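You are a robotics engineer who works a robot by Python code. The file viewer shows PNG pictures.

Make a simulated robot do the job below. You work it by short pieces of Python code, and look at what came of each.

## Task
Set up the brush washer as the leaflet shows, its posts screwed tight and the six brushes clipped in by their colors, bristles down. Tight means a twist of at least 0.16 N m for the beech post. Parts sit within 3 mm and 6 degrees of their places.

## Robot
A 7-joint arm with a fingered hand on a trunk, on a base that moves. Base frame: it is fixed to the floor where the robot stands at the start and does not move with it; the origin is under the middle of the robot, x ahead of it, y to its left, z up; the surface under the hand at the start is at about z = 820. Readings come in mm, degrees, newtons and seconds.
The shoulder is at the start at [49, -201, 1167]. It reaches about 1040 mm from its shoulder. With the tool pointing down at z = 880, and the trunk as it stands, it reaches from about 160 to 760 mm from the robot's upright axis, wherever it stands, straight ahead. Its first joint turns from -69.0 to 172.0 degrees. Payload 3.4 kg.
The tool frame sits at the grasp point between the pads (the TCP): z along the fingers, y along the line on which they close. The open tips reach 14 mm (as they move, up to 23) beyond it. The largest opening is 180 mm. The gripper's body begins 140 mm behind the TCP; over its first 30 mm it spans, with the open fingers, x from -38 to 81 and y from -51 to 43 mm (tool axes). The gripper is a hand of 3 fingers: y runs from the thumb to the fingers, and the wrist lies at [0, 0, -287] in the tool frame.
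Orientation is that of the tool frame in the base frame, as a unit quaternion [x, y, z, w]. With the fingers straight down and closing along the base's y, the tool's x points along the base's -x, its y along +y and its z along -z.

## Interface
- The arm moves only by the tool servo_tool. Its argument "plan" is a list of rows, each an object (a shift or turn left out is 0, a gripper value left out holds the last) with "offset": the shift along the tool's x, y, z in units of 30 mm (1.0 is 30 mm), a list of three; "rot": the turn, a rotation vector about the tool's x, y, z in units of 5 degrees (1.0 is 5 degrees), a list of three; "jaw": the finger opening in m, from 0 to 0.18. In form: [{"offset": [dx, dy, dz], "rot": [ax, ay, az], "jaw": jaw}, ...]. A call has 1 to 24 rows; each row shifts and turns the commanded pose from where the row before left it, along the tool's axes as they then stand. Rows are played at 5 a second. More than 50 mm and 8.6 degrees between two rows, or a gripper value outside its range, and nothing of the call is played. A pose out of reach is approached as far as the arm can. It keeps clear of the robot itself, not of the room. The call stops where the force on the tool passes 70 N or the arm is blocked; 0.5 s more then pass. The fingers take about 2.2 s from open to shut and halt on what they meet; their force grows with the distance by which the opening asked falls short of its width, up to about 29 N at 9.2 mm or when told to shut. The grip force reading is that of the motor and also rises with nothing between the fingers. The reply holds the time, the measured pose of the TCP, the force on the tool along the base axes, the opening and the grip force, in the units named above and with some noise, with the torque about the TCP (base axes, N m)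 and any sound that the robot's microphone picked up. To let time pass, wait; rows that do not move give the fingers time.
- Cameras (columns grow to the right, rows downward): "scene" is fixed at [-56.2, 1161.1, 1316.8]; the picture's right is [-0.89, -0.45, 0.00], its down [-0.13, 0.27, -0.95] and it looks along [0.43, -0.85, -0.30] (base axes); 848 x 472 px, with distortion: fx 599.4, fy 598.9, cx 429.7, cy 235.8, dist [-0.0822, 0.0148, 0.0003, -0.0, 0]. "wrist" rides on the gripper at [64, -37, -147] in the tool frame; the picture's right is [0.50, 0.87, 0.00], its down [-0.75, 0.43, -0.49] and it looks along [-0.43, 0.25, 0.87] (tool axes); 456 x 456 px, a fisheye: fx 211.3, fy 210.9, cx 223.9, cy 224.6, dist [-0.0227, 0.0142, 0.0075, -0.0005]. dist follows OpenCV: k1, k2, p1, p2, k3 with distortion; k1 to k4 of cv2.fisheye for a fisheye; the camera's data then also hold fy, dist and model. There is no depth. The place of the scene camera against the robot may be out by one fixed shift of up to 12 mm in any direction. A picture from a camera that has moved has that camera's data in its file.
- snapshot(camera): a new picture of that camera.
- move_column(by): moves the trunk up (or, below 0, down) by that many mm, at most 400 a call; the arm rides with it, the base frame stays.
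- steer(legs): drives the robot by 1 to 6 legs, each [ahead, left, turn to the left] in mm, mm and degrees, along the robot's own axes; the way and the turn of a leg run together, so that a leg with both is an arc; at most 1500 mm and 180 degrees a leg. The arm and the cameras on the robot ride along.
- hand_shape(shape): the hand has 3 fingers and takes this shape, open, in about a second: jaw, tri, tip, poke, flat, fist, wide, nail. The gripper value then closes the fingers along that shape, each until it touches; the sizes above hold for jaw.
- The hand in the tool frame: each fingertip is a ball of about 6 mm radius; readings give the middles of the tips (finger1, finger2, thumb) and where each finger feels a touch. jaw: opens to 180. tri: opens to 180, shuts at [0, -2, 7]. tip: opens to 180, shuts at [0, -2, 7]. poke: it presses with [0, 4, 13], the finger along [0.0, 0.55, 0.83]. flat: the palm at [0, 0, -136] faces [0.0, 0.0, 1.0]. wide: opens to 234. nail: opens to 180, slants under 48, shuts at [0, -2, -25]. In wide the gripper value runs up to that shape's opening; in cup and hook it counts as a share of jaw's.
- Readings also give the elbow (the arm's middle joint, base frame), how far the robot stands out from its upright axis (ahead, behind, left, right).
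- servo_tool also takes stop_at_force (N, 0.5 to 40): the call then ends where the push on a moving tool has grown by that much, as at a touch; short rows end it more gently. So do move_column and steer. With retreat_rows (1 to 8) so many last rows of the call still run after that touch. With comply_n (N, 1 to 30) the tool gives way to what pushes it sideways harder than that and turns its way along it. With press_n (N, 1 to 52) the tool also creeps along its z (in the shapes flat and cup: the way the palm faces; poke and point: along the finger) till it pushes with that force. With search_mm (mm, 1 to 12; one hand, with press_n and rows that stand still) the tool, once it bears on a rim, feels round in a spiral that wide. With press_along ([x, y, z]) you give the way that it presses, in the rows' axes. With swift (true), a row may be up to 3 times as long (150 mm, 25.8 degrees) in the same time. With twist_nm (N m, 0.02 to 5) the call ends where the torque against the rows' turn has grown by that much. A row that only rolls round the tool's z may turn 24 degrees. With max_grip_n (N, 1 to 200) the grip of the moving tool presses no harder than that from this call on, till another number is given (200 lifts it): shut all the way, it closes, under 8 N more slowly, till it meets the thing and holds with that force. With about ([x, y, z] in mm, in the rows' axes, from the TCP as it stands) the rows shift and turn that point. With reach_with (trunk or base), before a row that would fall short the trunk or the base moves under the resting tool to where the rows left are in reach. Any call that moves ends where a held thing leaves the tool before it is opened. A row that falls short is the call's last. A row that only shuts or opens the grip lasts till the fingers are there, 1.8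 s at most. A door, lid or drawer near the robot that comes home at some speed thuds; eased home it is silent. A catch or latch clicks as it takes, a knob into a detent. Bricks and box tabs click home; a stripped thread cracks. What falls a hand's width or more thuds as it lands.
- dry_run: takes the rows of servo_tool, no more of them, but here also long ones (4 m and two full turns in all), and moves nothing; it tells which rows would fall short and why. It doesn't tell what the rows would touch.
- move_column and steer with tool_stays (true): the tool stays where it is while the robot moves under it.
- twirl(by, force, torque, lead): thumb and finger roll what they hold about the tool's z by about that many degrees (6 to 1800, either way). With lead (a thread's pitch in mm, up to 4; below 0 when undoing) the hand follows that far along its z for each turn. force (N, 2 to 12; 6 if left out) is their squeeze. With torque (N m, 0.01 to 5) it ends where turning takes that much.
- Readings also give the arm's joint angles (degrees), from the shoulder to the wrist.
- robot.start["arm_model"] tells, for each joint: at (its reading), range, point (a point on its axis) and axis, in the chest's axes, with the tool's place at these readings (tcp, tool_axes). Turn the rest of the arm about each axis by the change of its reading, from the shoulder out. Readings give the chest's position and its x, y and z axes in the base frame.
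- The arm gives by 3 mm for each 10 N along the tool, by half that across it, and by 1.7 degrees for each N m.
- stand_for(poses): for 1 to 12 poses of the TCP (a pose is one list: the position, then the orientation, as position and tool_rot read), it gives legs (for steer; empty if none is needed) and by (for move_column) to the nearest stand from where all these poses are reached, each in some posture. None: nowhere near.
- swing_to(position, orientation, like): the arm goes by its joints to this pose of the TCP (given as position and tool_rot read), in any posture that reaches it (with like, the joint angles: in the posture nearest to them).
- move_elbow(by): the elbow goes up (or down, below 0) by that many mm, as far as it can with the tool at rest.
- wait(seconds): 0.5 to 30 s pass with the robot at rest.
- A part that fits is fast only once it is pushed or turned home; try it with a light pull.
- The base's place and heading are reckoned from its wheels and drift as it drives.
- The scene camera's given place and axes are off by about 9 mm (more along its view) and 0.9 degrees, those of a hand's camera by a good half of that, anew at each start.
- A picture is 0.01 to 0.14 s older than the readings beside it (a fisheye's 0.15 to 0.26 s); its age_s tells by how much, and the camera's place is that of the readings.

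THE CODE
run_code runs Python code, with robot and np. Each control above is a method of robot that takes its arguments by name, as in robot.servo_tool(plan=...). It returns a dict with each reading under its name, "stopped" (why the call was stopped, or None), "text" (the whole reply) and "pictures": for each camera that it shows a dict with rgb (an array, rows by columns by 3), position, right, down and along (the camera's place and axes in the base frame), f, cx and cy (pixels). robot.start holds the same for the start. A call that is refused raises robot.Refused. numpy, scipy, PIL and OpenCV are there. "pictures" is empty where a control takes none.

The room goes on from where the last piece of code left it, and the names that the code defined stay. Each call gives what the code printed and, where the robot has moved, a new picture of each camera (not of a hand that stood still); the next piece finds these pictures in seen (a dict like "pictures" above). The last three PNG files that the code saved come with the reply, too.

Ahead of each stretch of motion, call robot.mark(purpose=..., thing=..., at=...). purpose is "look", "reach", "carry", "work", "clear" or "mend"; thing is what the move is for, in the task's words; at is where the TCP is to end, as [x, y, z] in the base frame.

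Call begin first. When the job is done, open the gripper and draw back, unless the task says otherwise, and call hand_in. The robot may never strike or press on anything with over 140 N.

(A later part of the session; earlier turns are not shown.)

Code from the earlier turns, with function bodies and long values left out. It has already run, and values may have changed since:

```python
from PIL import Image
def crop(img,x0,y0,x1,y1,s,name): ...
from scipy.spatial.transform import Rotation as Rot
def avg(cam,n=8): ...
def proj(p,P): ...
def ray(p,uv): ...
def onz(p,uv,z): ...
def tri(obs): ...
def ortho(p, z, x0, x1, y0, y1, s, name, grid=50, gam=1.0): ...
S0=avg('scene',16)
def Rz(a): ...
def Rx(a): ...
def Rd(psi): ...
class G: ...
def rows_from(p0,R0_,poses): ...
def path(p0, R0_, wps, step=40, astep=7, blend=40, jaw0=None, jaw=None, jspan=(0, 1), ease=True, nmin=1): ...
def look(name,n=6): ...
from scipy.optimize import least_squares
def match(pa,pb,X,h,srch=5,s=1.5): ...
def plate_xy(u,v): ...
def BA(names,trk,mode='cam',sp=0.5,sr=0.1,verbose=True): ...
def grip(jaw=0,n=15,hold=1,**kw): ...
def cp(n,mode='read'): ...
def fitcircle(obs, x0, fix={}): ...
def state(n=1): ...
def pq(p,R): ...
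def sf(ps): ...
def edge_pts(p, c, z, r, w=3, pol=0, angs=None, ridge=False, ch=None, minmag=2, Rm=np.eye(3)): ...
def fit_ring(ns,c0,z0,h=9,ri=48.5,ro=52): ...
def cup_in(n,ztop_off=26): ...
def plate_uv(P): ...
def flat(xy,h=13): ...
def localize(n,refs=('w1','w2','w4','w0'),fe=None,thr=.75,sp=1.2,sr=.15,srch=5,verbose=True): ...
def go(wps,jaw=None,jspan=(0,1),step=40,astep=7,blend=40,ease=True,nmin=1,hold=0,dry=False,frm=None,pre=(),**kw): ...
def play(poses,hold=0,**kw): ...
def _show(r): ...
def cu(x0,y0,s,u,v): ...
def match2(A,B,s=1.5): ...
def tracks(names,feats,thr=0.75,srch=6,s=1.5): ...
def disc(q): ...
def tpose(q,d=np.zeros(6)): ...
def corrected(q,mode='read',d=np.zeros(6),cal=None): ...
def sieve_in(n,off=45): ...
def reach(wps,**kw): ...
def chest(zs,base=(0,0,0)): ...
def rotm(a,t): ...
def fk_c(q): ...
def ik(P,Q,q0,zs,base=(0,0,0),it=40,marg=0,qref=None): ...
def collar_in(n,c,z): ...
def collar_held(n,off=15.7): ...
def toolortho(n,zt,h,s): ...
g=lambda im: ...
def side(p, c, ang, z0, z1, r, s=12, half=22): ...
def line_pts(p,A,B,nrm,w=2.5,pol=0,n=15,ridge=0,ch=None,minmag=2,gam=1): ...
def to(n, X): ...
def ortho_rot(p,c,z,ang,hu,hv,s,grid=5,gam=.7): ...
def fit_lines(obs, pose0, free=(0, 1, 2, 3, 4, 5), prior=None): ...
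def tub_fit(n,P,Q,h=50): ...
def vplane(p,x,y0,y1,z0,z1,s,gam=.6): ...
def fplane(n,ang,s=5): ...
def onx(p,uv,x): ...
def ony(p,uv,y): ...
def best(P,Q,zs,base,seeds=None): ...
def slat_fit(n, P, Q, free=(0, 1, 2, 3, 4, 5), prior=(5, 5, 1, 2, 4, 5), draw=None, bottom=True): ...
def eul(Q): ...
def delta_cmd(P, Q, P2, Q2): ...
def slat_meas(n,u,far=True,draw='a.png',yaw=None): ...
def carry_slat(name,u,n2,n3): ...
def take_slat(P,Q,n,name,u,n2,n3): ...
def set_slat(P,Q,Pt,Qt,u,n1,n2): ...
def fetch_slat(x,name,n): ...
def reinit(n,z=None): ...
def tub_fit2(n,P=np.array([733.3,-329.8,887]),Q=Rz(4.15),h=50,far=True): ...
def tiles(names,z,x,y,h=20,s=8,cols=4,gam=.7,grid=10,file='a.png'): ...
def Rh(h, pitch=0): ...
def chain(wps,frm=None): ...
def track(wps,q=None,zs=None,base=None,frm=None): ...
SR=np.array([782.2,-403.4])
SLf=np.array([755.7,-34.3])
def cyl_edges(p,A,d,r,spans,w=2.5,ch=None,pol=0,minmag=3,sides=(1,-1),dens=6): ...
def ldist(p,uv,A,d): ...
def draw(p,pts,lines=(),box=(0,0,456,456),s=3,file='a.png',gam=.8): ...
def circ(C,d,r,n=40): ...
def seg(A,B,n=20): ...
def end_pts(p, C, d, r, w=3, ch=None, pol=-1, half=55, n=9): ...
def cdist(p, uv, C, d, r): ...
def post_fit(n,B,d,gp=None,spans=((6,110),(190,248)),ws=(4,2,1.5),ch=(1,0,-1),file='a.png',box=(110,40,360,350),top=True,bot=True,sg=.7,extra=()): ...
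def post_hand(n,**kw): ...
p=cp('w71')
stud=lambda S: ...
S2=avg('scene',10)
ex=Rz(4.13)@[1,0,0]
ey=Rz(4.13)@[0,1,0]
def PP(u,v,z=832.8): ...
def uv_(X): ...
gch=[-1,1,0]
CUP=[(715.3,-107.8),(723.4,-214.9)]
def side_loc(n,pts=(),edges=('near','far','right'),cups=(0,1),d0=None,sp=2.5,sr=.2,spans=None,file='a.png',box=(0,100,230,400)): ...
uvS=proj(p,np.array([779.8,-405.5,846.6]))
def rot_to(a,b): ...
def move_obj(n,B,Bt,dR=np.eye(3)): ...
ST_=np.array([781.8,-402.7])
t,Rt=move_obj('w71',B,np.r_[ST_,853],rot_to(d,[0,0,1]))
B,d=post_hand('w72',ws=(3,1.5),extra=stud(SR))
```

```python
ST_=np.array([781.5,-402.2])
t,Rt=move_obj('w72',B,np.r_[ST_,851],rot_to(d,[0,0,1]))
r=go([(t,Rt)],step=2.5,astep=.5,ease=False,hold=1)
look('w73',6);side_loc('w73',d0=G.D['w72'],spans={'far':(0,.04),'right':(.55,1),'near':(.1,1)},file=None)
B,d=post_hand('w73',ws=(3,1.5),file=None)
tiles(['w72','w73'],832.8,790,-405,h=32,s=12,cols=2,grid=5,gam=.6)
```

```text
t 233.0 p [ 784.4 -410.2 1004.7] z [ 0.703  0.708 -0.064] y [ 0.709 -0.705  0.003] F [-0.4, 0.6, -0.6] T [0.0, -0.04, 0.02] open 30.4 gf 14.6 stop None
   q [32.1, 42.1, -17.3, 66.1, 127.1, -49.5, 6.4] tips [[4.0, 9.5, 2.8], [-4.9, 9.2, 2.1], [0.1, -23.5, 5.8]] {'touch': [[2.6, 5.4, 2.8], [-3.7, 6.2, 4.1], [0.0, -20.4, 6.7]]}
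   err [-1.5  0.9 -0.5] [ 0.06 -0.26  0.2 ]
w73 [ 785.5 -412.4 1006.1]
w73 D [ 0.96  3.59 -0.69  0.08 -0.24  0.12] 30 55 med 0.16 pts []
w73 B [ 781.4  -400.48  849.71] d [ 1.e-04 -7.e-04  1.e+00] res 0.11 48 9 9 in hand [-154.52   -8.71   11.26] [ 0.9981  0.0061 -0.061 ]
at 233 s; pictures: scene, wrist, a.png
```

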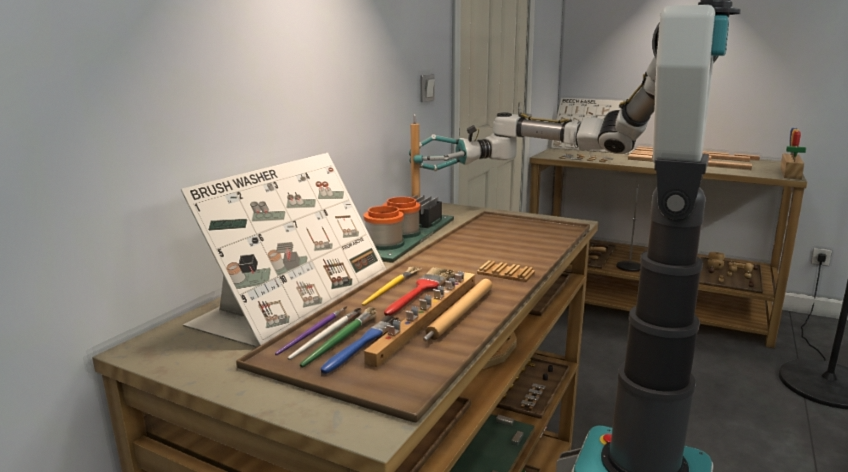

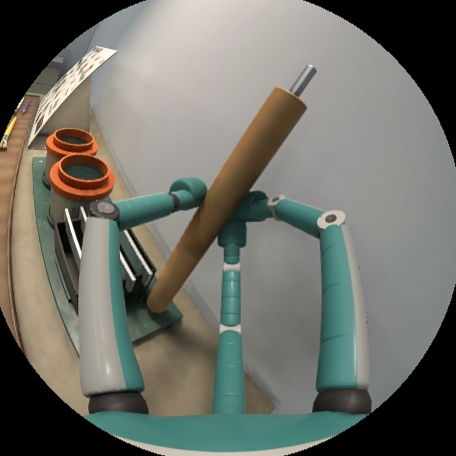

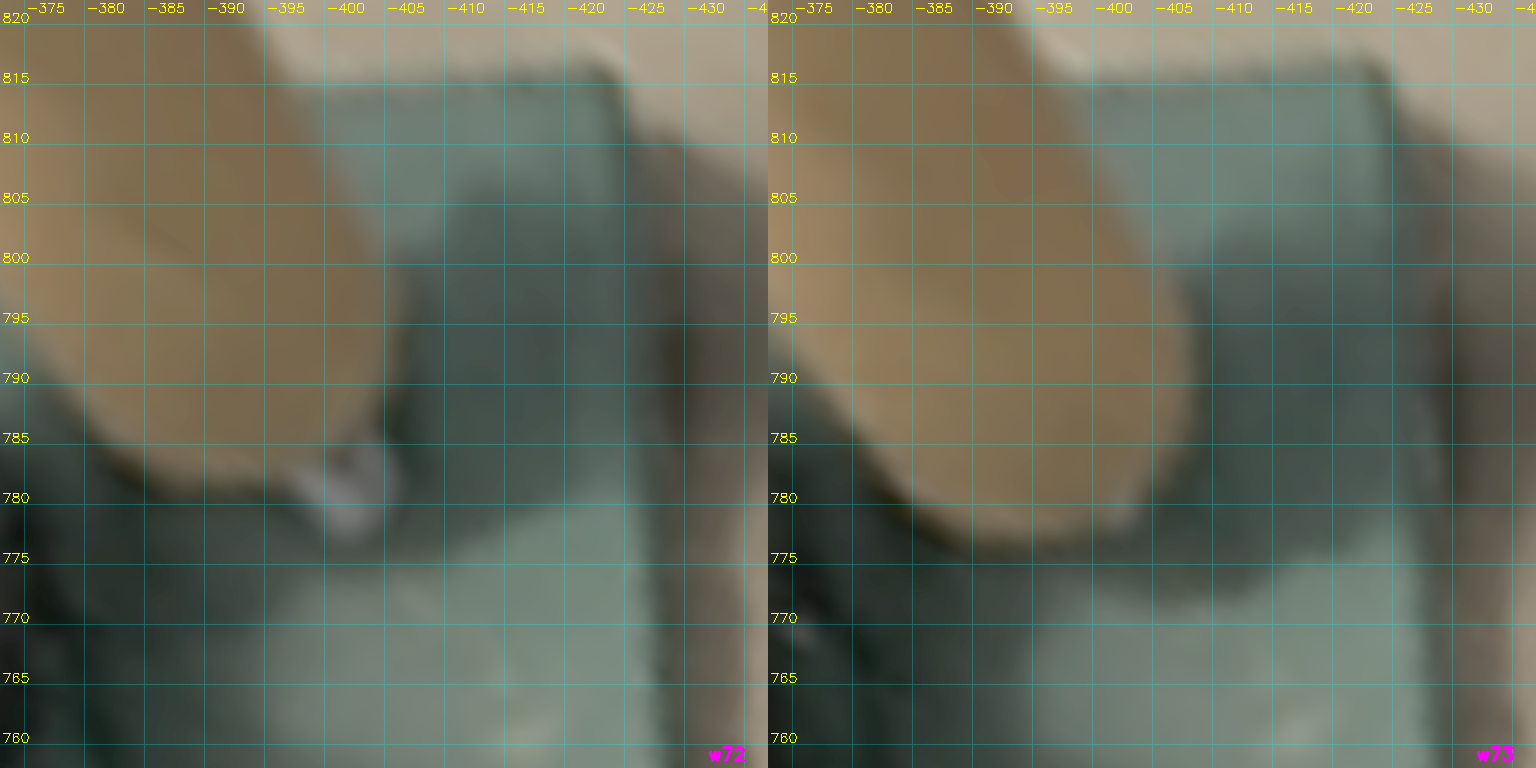

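```python
c,Rc=G.cmd
r=go([(c+[.4,-1.8,-.5],Rc),(c+[.4,-1.8,-17],Rc)],step=1.8,blend=0,ease=False,stop_at_force=2.5)
SP={'far':(0,.04),'right':(.55,1),'near':(.1,1)}
look('w74',6);side_loc('w74',d0=G.D['w73'],spans=SP,file=None)
B,d=post_hand('w74',ws=(3,1.5),file=None)
tiles(['w73','w74'],832.8,790,-405,h=32,s=12,cols=2,grid=5,gam=.6)
print(r['text'])
```

```text
t 235.7 p [ 785.9 -412.6  993.3] z [ 0.704  0.707 -0.063] y [ 0.708 -0.706  0.001] F [0.2, 0.0, 0.7] T [0.0, -0.01, 0.0] open 30.6 gf 14.9 stop stopped in row 11: the force on the tool changed by as much as was asked; the commanded pose now lies on the row's line, as far along as the tool got
   q [32.4, 40.7, -16.5, 63.2, 126.9, -51.2, 4.4] tips [[5.5, 7.5, 2.4], [-4.8, 8.3, 3.2], [0.1, -24.2, 6.1]] {'touch': [[2.7, 5.6, 3.3], [-2.6, 6.2, 3.0], [-0.1, -20.4, 6.2]]}
   err [-0.4  0.3  0. ] [ 0.13 -0.23  0.12]
w74 [ 784.5 -414.6  994. ]
w74 D [ 0.77  3.3  -0.97  0.07 -0.17  0.17] 30 58 med 0.15 pts []
w74 B [ 781.86 -402.25  838.  ] d [-0.0028 -0.0053  1.    ] res 0.1 48 9 9 in hand [-154.17   -8.62   12.01] [ 0.9978  0.0046 -0.066 ]
time_s: 235.7
position: [785.9, -412.6, 993.3]
tool_rot: [0.673, 0.28, 0.632, -0.262]
force: [0.2, 0.0, 0.7]
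wrist_torque: [0.0, -0.01, 0.0]
opening: 30.6
gripper_force: 14.9
shape: tri
fingertips: [[5.5, 7.5, 2.4], [-4.8, 8.3, 3.2], [0.1, -24.2, 6.1]]
touch: [[2.7, 5.6, 3.3], [-2.6, 6.2, 3.0], [-0.1, -20.4, 6.2]]
joint angles: [32.4, 40.7, -16.5, 63.2, 126.9, -51.2, 4.4]
elbow: [229.5, -545.9, 1096.9]
joints allow a turn about the tool's z of: [180.0, -180.0]
trunk travel left (down, up): [-439.0, 103.0]
robot x, y, heading: [24.9, -100.1, 0.0]
stands out: [781.0, 276.0, 265.0, 572.0]
chest position: [28.3, -105.8, 1333.0]
chest axes: [[1.0, -0.0011, -0.0088], [0.0011, 1.0, 0.0053], [0.0088, -0.0053, 0.9999]]
stopped in row 11: the force on the tool changed by as much as was asked; the commanded pose now lies on the row's line, as far along as the tool got
at 236 s; pictures: scene, wrist, a.png
```

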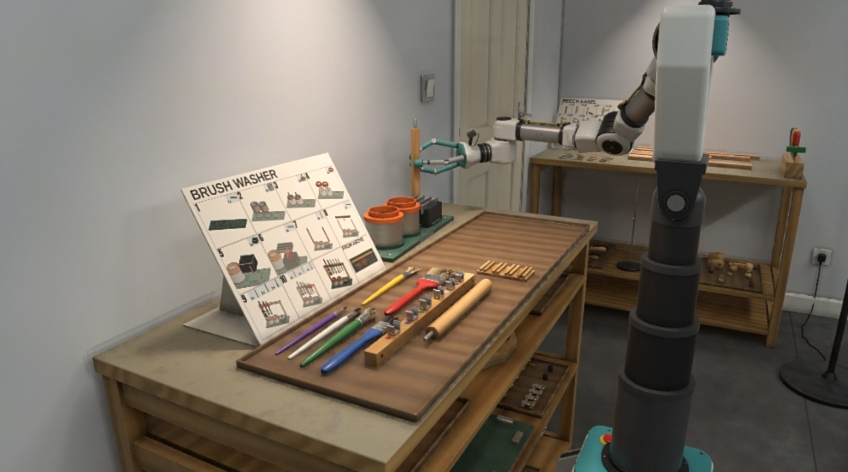

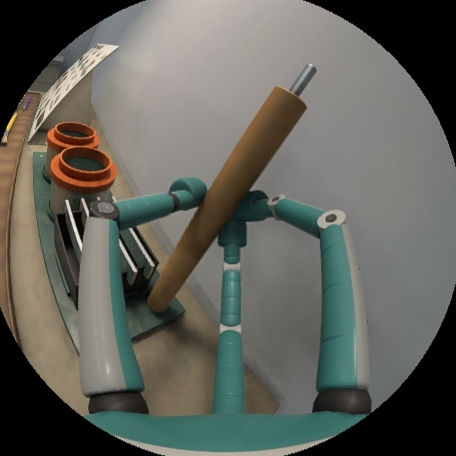

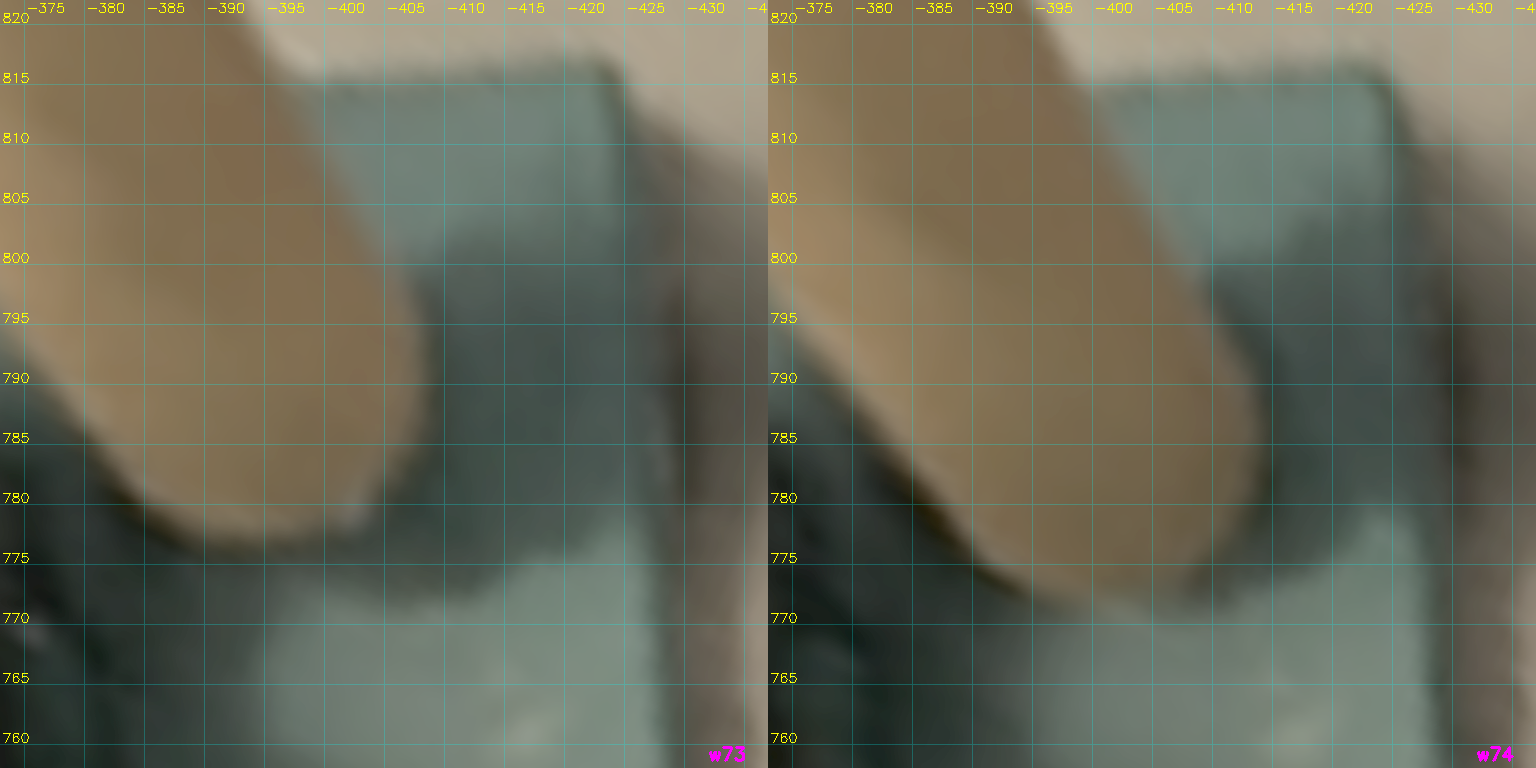

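```python
def arc(axis_pt,ang,n,dz=0):
    c,Rc=G.cmd;a=np.array(axis_pt,float);u=np.linspace(0,1,n+1)[1:];u=u-np.sin(2*np.pi*u)/(2*np.pi)*.45
    return [(a+Rz(ang*f)@(c-a)+[0,0,dz*f],Rz(ang*f)@Rc,None) for f in u]
q=cp('w74');ax=G.cmd[0]+(B+d*154-q['P'])
ps=arc(ax,-65,13)
if reach([x[:2] for x in ps[2::3]]+[ps[-1][:2]]):
    robot.mark(purpose='work',thing='first beech post',at=ps[-1][0].tolist())
    r=play(ps,hold=2,press_n=2,press_along=[-1,0,0],twist_nm=.2) if False else play(ps,hold=2,press_n=2,press_along=[-1,0,0])
    look('w75',6);side_loc('w75',d0=[0,0,0,0,0,0],spans={'far':(0,.04),'right':(0,1),'near':(0,.5)},cups=(1,),file='b.png',box=(0,150,300,420))
    B,d=post_hand('w75',ws=(5,3,1.5));print(r['text'][-400:])
```

```text
t 239.0 p [ 775.7 -411.2  992.8] z [ 0.939 -0.339 -0.06 ] y [-0.34  -0.94  -0.001] F [0.2, 2.7, 1.8] T [0.02, -0.02, 0.05] open 30.0 gf 14.5 stop None
   q [36.1, 42.5, -54.1, 99.2, 146.1, 64.1, -1.4] tips [[5.0, 9.0, 3.4], [-3.8, 9.0, 3.1], [0.1, -24.2, 6.1]] {'mean force': [0.31, 2.63, 2.37], 'touch': [[2.9, 6.3, 3.6], [-1.1, 6.6, 3.3], [0.3, -20.4, 5.9]]}
   err [0. 0. 0.] [0. 0. 0.]
w75 [ 775.7 -412.2  992.8]
w75 D [ 1.23  1.69 -0.23  0.01 -0.03 -0.02] 13 5 med 0.14 pts []
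w75 B [ 786.57 -405.43  838.6 ] d [-0.0237  0.0111  0.9997] res 0.1 46 6 9 in hand [-153.24   -6.93   16.67] [ 0.9963 -0.0037 -0.0862]
joint angles: [36.1, 42.5, -54.1, 99.2, 146.1, 64.1, -1.4]
elbow: [234.1, -542.3, 1101.3]
joints allow a turn about the tool's z of: [250.0, -200.0]
trunk travel left (down, up): [-439.0, 103.0]
robot x, y, heading: [24.9, -100.1, 0.0]
stands out: [777.0, 277.0, 265.0, 532.0]
chest position: [27.9, -104.2, 1332.6]
chest axes: [[1.0, -0.0011, -0.0084], [0.0011, 1.0, 0.0035], [0.0084, -0.0035, 1.0]]
at 239 s; pictures: scene, wrist, b.png, a.png
```

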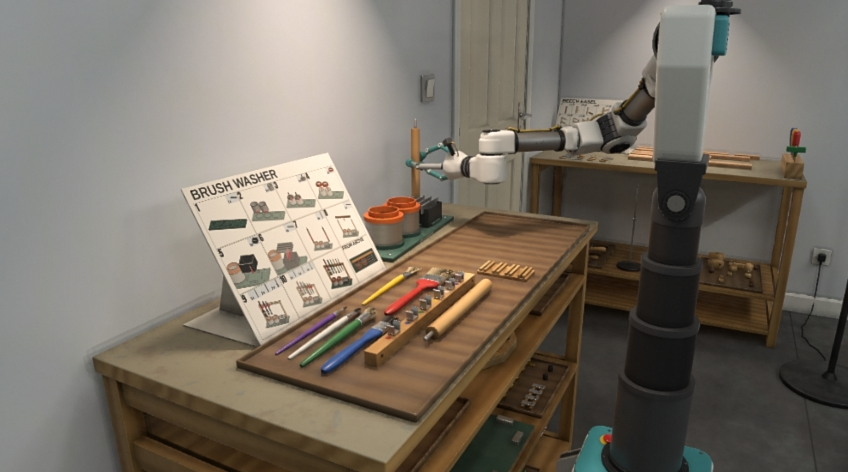

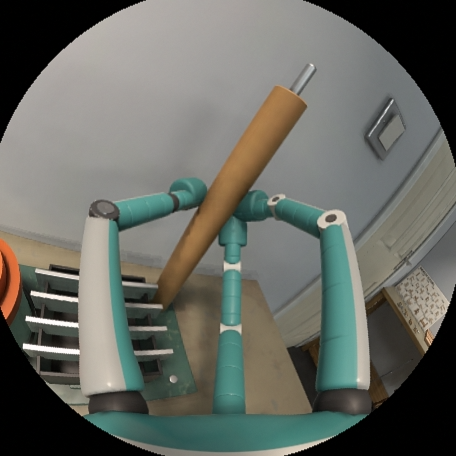

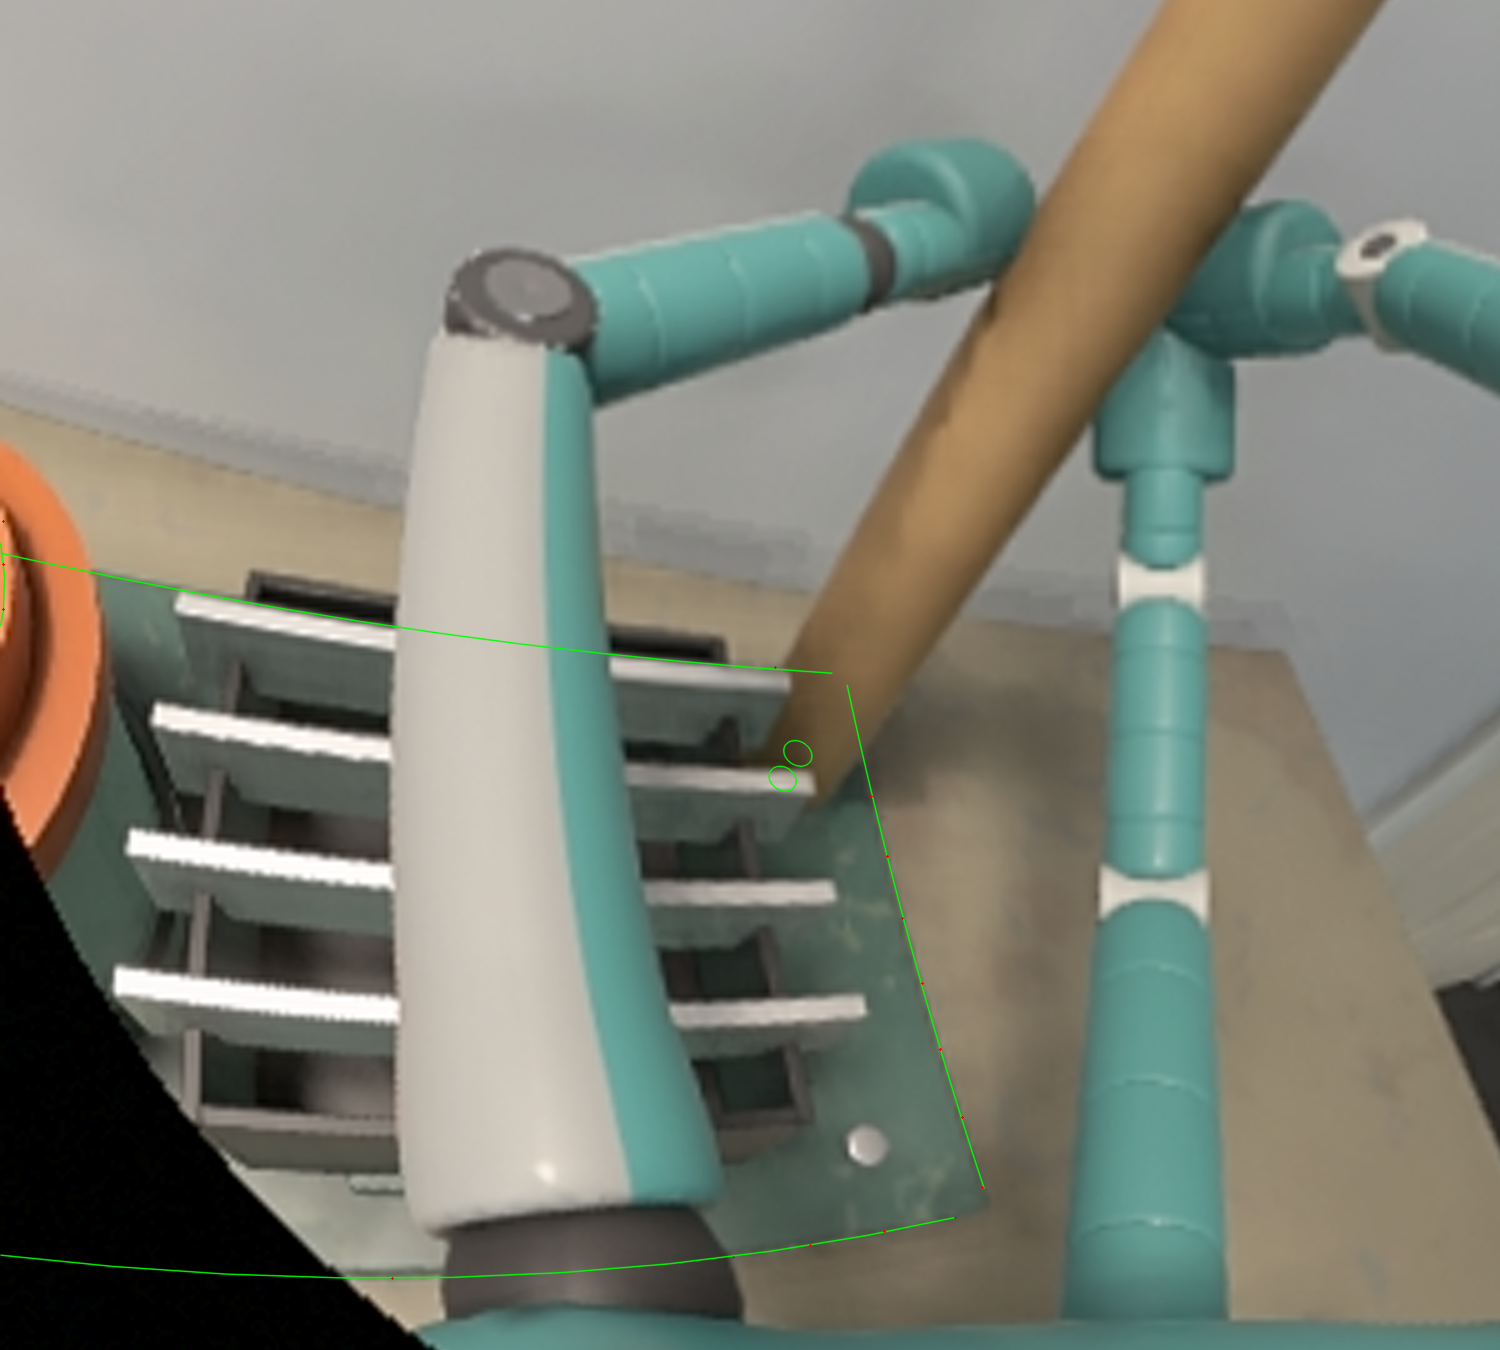

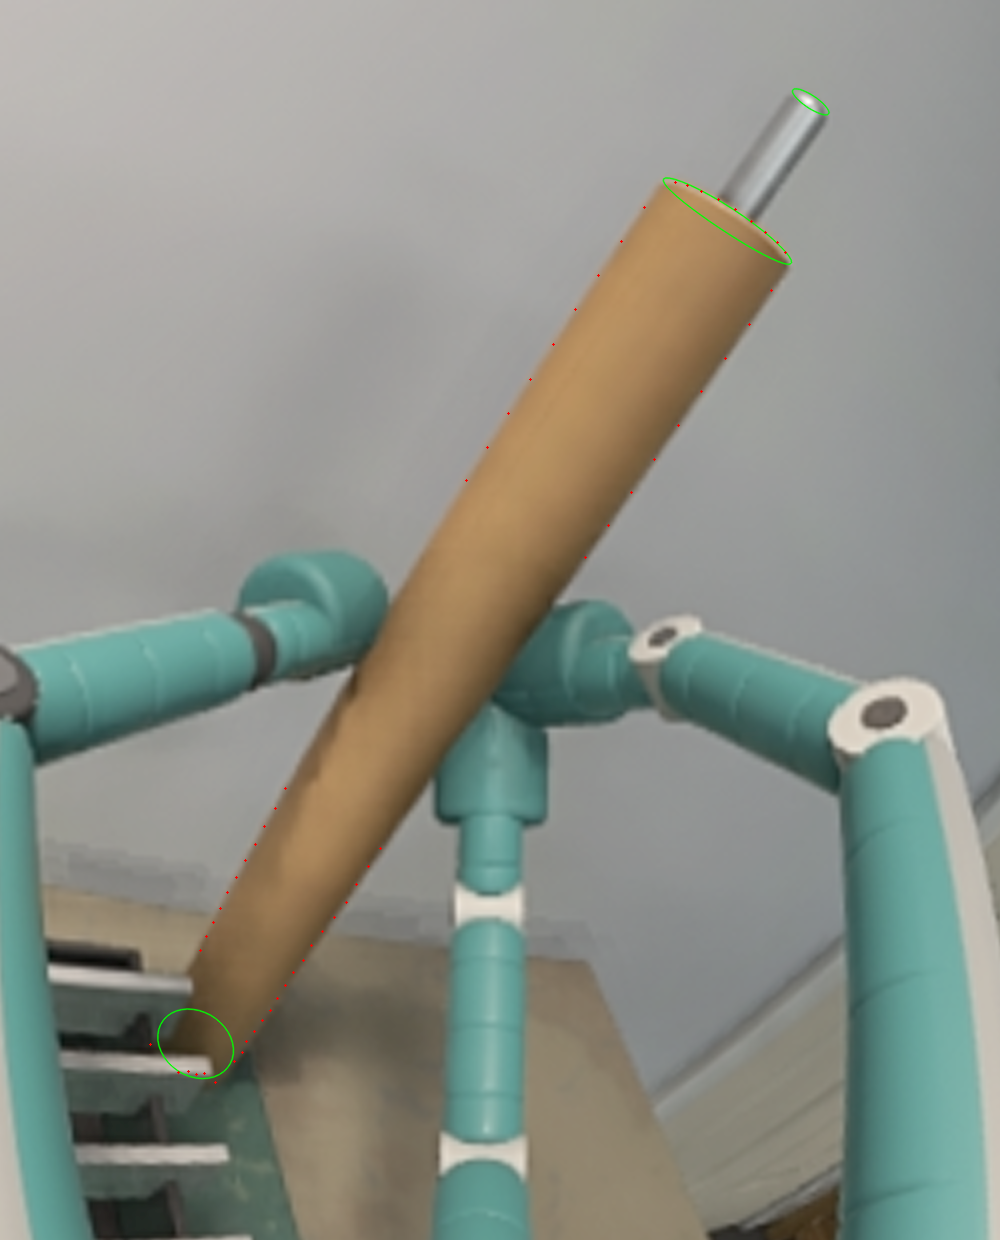

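```python
crop(G.pics['w75']['rgb'],350,85,425,170,10,'a.png')
crop(S2['rgb'],405,65,450,110,16,'b.png')
ims=[ortho(cp(n),820.3,780,900,-640,0,2,None,grid=20,gam=.8) for n in['w1','w2','w4','w19','w75']]
Image.fromarray(np.vstack(ims)).save('c.png')
print(S0['position'],S2['position'],S0['along'],S2['along'])
```

```text
[ -56.2 1161.1 1316.8] [ -56.2 1161.1 1316.8] [ 0.4276 -0.8531 -0.299 ] [ 0.4276 -0.8531 -0.299 ]
at 239 s; pictures: a.png, b.png, c.png
```

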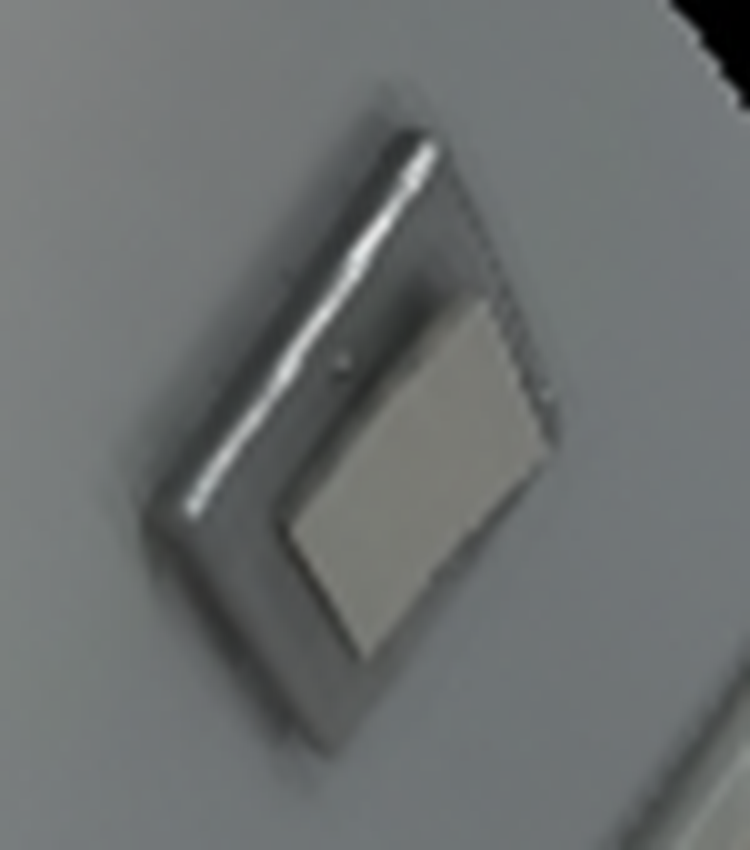

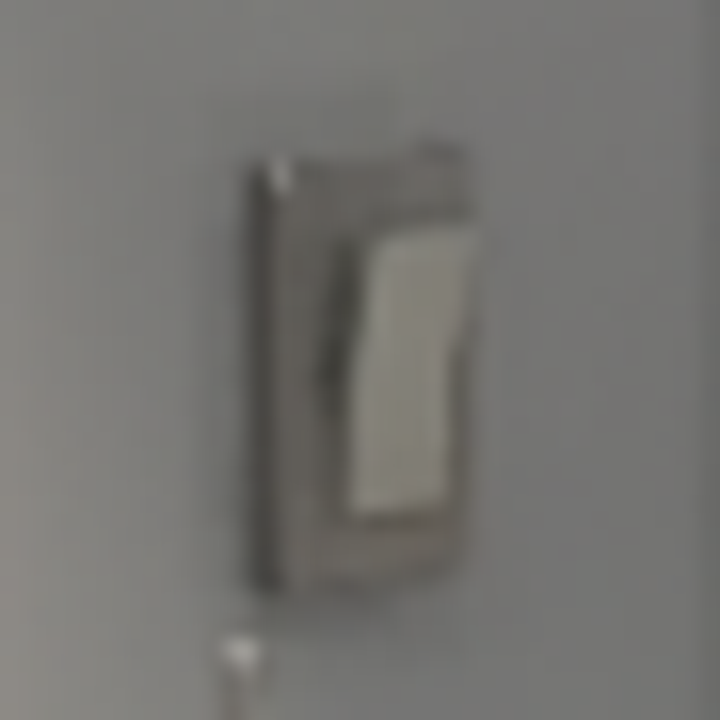

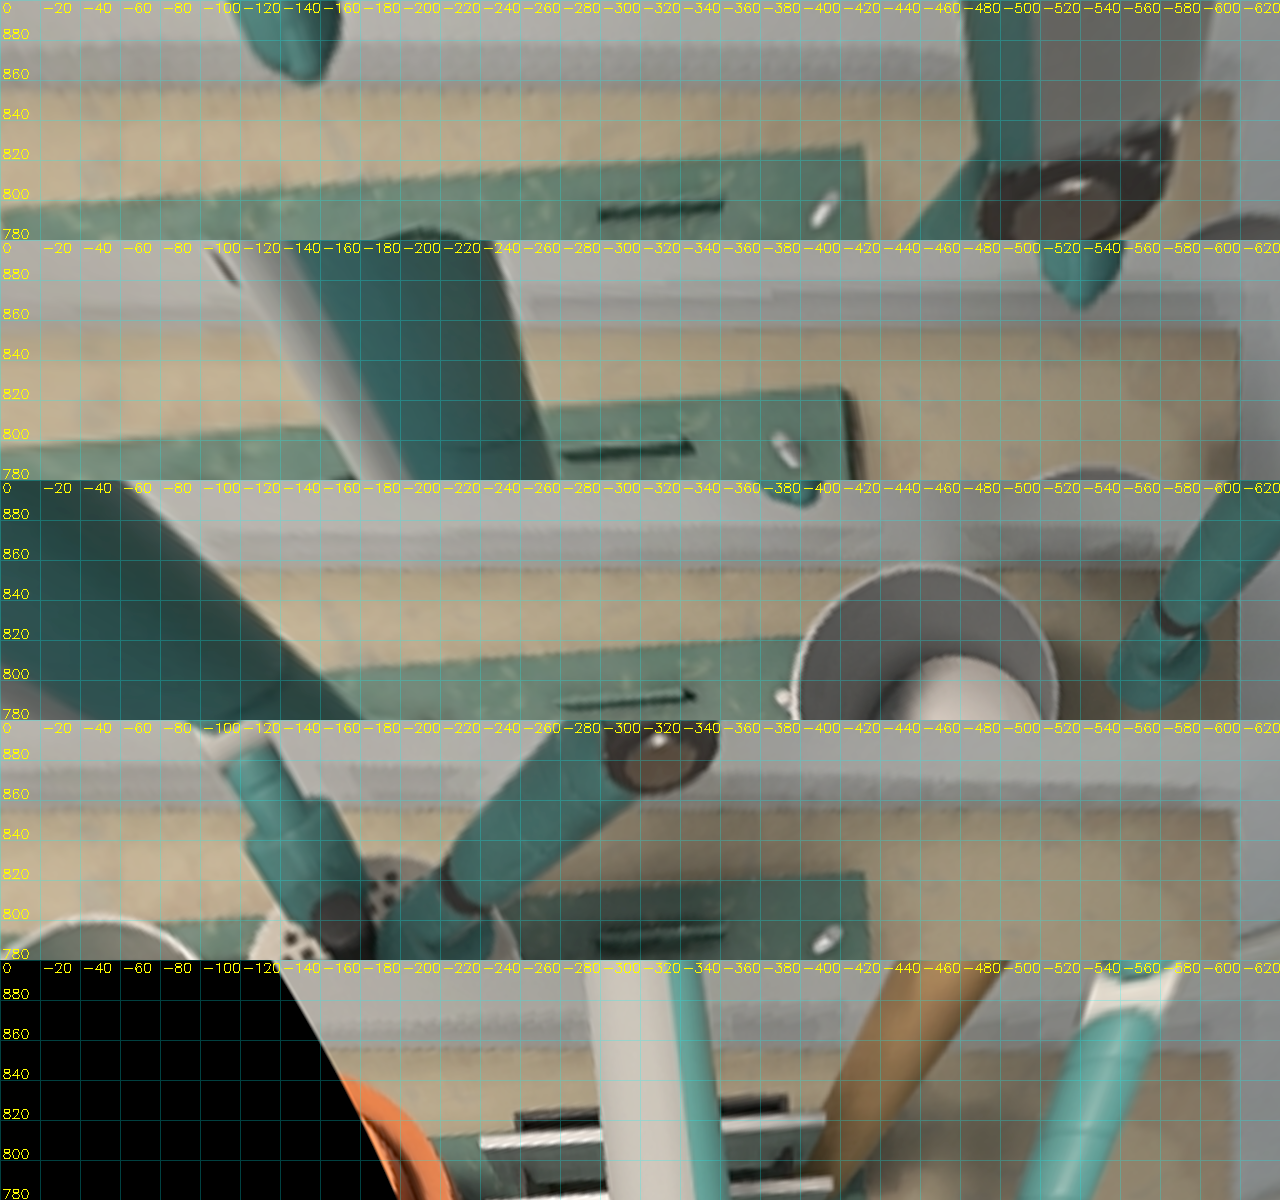

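```python
q=cp('w75')
for a,b in [((405,130),(250,160)),((145,520),(250,595)),((330,755),(465,570))]:
    print(tri([(q,cu(350,85,10,*a)),(S2,cu(405,65,16,*b))]))
crop(avg('scene',8)['rgb'],395,95,535,200,9,'a.png')
```

```text
(array([ 870.39925488, -612.93982784, 1237.85038602]), [array([1.5, 0.5]), array([-0.8,  0.3])])
(array([ 869.90015125, -612.30556856, 1150.44009346]), [array([1.3, 0.3]), array([-0.6,  0.3])])
(array([ 858.58129623, -686.69086268, 1150.96565257]), [array([1.4, 0.8]), array([-0.9,  0.2])])
at 239 s; pictures: a.png
```

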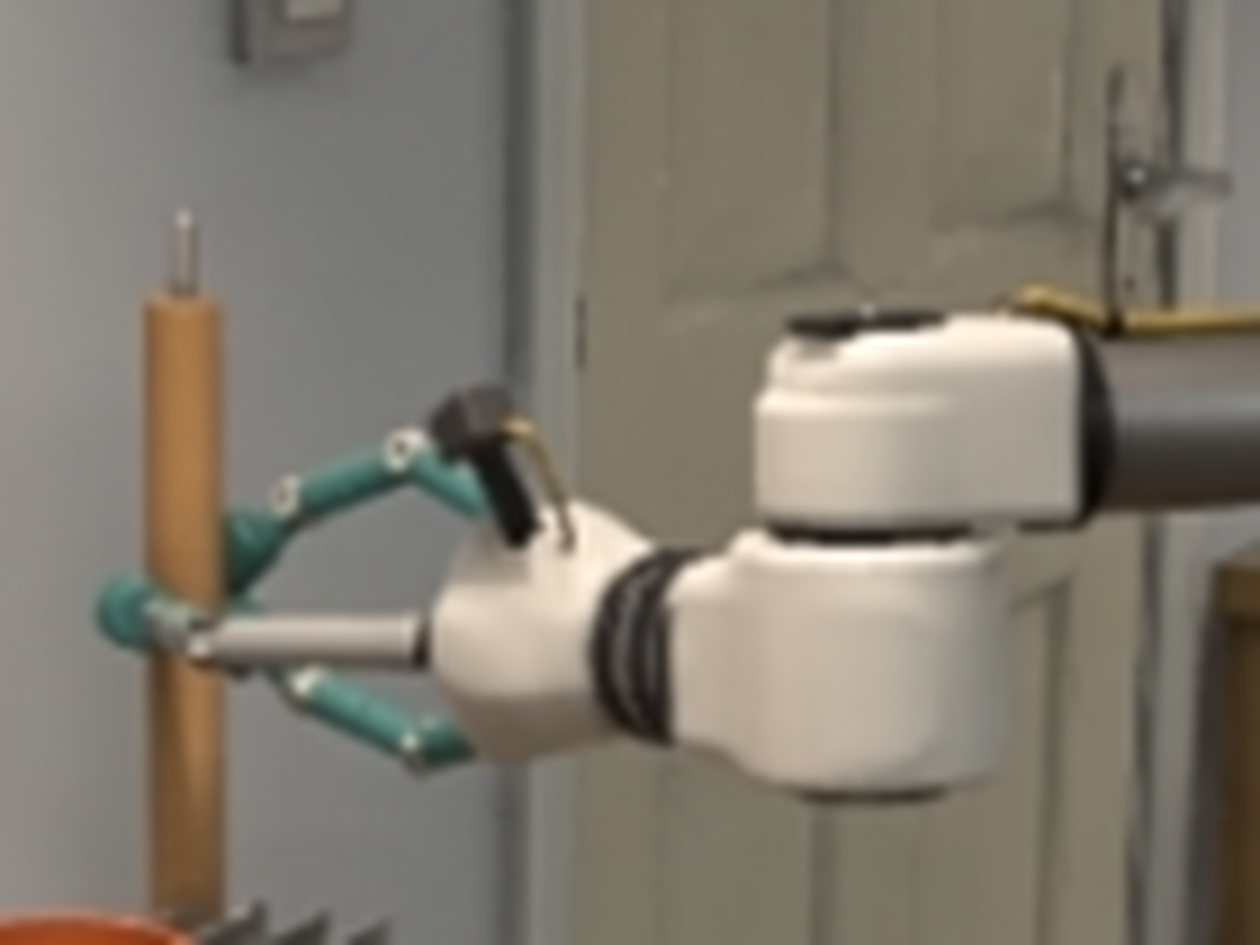

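```python
c,Rc=G.cmd
def tdown(h,pitch,roll): return Rh(h,pitch)@Rz(roll)
W=[(c+[-38,12,8],Rc),([705,-410,1060],tdown(12,22,-10)),([715,-415,1115],tdown(35,55,-75)),([762,-404,1135],Rd(0)@Rz(0)),([782,-403.4,1122],Rd(20))]
for w in W: print(eul(w[1]@Rd(0).T))
track(W+[([782,-403.4,1086],None)])
print(reach(W+[([782,-403.4,1086],None)]))
print([round(np.degrees(Rot.from_matrix(W[i][1].T@W[i+1][1]).magnitude())) for i in range(len(W)-1)])
```

```text
[ -0.84  86.53 159.27]
[  23.26   65.94 -142.79]
[ 34.07   8.54 -67.38]
[0. 0. 0.]
[ 0.  0. 20.]
[ 738. -399. 1001.] [ 33.  45. -54. 106. 146.  69.  -2.] err 0.3 elbow [ 218. -556. 1100.]
[ 705. -410. 1060.] [ 119.   61. -147.  116.  164.   34.   22.] err 11.9 elbow [ 234. -630. 1407.]
[ 715. -415. 1115.] [ 127.   57. -137.  100.  109.  -37.   12.] err 42.6 elbow [ 241. -612. 1451.]
[ 762. -404. 1135.] [ 108.   23. -120.   47.  117.  -86.  -71.] err 0.3 elbow [ 395. -428. 1433.]
[ 782. -403. 1122.] [ 103.   17. -115.   32.  115.  -89.  -98.] err 0.3 elbow [ 414. -387. 1402.]
[ 782. -403. 1086.] [ 101.   18. -116.   35.  115.  -86.  -96.] err 0.2 elbow [ 415. -394. 1388.]
would fall short: row 3, 4, 5, 6, 7, 8, 9, 10, 11 (row 3: joint 5 at its end (1 is at the shoulder); short by 23.0 mm and 14.0 degrees; another posture of the arm reaches the last pose; with reach_with the robot looks for a place from which the rows are in reach)
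False
[40, 87, 77, 20]
at 239 s; pictures: scene, wrist
```

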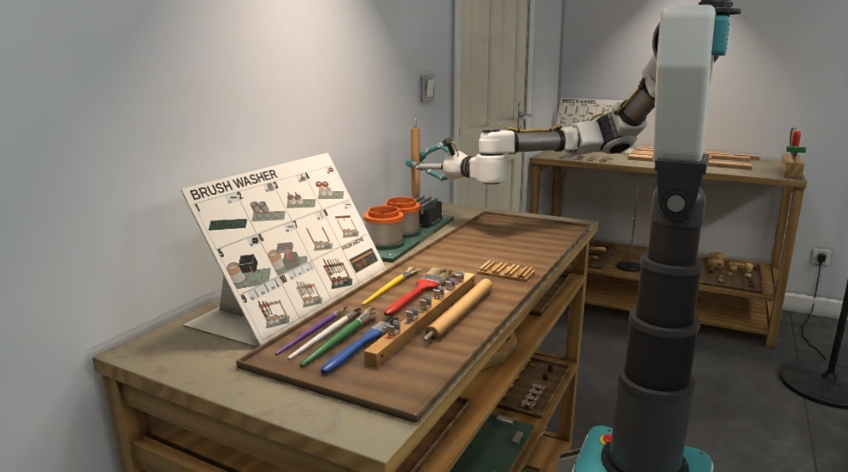

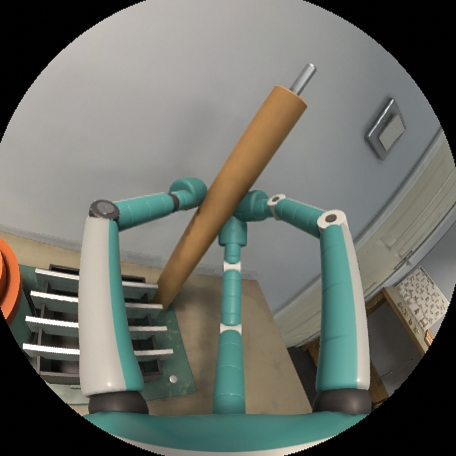

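```python
def fkw(q,zs=None,base=None):
    zs=G.last['chest position'][2] if zs is None else zs;base=G.last['robot x, y, heading'] if base is None else base
    cp_,cA=chest(zs,base);C=np.array(cA).T;p_,R_,pts,axs=fk_c(np.array(q,float));return cp_+C@p_,C@R_,cp_+pts@C.T
zs=1333;base=(24.9,-100.1,0)
qa,e=ik(c+[-45,14,8],Rc,G.last['joint angles'],zs,base);print(qa.round(),e)
qb,e=ik([755,-405,1135],Rd(20),[80,25,-85,45,80,-90,-70],zs,base);print(qb.round(),e)
for f in np.linspace(0,1,11):
    P_,R_,pts=fkw(qa+(qb-qa)*f);z=R_[:,2];print(round(f,1),P_.round(),'head',round(np.degrees(np.arctan2(z[1],z[0]))),'pitch',round(np.degrees(np.arcsin(-z[2]))),'wrist',(P_-287*z).round(),'cam',(P_+R_@[64,-37,-147]).round())
```

```text
[ 33.  45. -54. 108. 146.  70.  -2.] 0.04629469323500289
[  93.   29.  -80.   53.   85. -101.  -86.] 0.18957678375839013
0.0 [ 731. -397. 1000.] head -20 pitch 3 wrist [ 461. -300. 1018.] cam [ 609. -314. 1073.]
0.1 [ 791. -331. 1052.] head -5 pitch -4 wrist [ 506. -307. 1030.] cam [ 645. -268. 1095.]
0.2 [ 827. -261. 1092.] head 11 pitch -9 wrist [ 549. -315. 1049.] cam [ 667. -227. 1106.]
0.3 [ 844. -197. 1113.] head 26 pitch -8 wrist [ 590. -324. 1074.] cam [ 680. -198. 1107.]
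0.4 [ 848. -149. 1115.] head 40 pitch -2 wrist [ 628. -334. 1106.] cam [ 689. -188. 1099.]
0.5 [ 844. -126. 1100.] head 50 pitch 9 wrist [ 663. -345. 1145.] cam [ 697. -199. 1091.]
0.6 [ 837. -134. 1078.] head 57 pitch 23 wrist [ 694. -356. 1189.] cam [ 707. -233. 1091.]
0.7 [ 828. -172. 1060.] head 61 pitch 39 wrist [ 719. -368. 1240.] cam [ 716. -283. 1106.]
0.8 [ 814. -237. 1059.] head 62 pitch 56 wrist [ 738. -380. 1296.] cam [ 722. -344. 1142.]
0.9 [ 792. -319. 1082.] head 61 pitch 73 wrist [ 751. -393. 1357.] cam [ 720. -407. 1202.]
1.0 [ 755. -405. 1135.] head -6 pitch 90 wrist [ 755. -405. 1422.] cam [ 707. -462. 1282.]
at 239 s; pictures: none, as the robot has not moved
```

```python
W=[(c+[-42,14,8],Rc),([685,-415,1035],tdown(22,3,0)),([685,-435,1085],tdown(50,28,-35)),([720,-420,1128],tdown(50,65,-100)),([764,-405,1136],Rd(5)),([782,-403.4,1120],Rd(20))]
track(W+[([782,-403.4,1086],None)])
print(reach(W+[([782,-403.4,1086],None)]))
print([round(np.degrees(Rot.from_matrix(W[i][1].T@W[i+1][1]).magnitude())) for i in range(len(W)-1)])
ps=path(c,Rc,W,step=36,astep=8,blend=30);print(len(ps))
```

```text
[ 734. -397. 1001.] [ 33.  45. -54. 107. 146.  69.  -2.] err 0.2 elbow [ 216. -556. 1100.]
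[ 685. -415. 1035.] [ 21.  71. -47. 112. 115.  19.  41.] err 0.3 elbow [ 116. -660. 1207.]
[ 685. -435. 1085.] [  82.   75. -106.   83.  -14.   37.  141.] err 0.3 elbow [ 173. -665. 1307.]
[ 720. -420. 1128.] [ 107.   53. -115.   63.  -57.   66.  123.] err 0.0 elbow [ 293. -591. 1396.]
[ 764. -405. 1136.] [ 102.   21. -122.   20.  -61.   92.   81.] err 0.3 elbow [ 407. -416. 1395.]
[ 782. -403. 1120.] [  97.   14. -125.    2.  -56.   95.   58.] err 4.4 elbow [ 423. -368. 1358.]
[ 782. -403. 1086.] [  94.   14. -126.    2.  -55.   92.   58.] err 2.5 elbow [ 424. -368. 1339.]
True
[42, 56, 74, 43, 15]
32
at 239 s; pictures: scene, wrist
```

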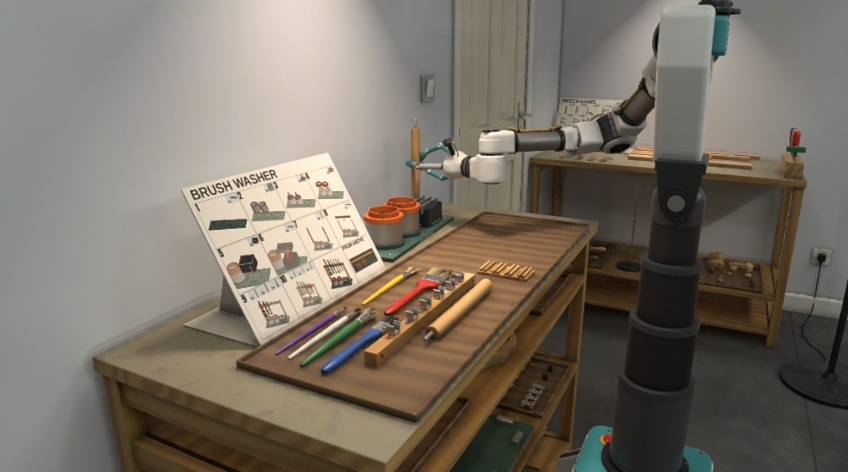

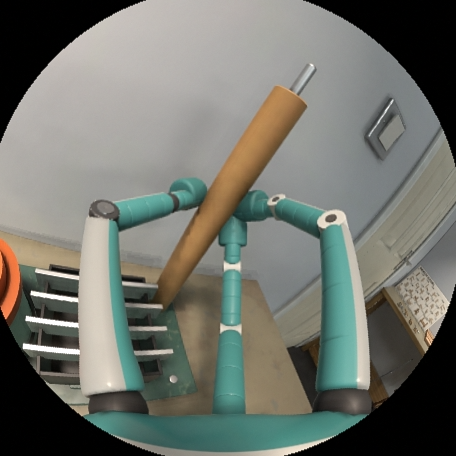

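```python
W=[(c+[-42,14,4],Rc),([715,-405,1000],tdown(12,3,0)),([705,-415,1020],tdown(42,6,-8)),([705,-425,1085],tdown(55,35,-50)),([730,-418,1130],tdown(55,68,-105)),([764,-405,1136],Rd(5)),([782,-403.4,1120],Rd(20))]
track(W+[([782,-403.4,1086],None)])
print(reach(W+[([782,-403.4,1086],None)]))
ps=path(c,Rc,W,step=36,astep=8,blend=30);print(len(ps))
print(robot.dry_run(plan=rows_from(c,Rc,ps[1::2]))['text'])
```

```text
[ 734. -397.  997.] [ 33.  45. -55. 107. 145.  69.  -2.] err 0.2 elbow [ 216. -555. 1098.]
[ 715. -405. 1000.] [ 28.  64. -54. 108. 132.  29.  22.] err 0.2 elbow [ 151. -637. 1173.]
[ 705. -415. 1020.] [ 46.  68. -82.  87.  36.  33. 113.] err 0.2 elbow [ 170. -648. 1218.]
[ 705. -425. 1085.] [  86.   68. -106.   73.  -25.   47.  135.] err 0.2 elbow [ 216. -647. 1312.]
[ 730. -418. 1130.] [ 106.   48. -114.   56.  -57.   72.  111.] err 0.0 elbow [ 316. -569. 1396.]
[ 764. -405. 1136.] [ 102.   21. -121.   19.  -61.   92.   81.] err 0.3 elbow [ 407. -416. 1395.]
[ 782. -403. 1120.] [  96.   14. -124.    2.  -57.   95.   58.] err 4.4 elbow [ 423. -367. 1358.]
[ 782. -403. 1086.] [  94.   14. -125.    2.  -55.   92.   58.] err 2.5 elbow [ 424. -368. 1340.]
True
32
every row is in reach
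fingertips at the last pose, as now bent (base frame): [[775.0, -398.0, 1116.0], [784.0, -394.0, 1116.0], [791.0, -427.0, 1113.0]]
at 239 s; pictures: scene, wrist
```

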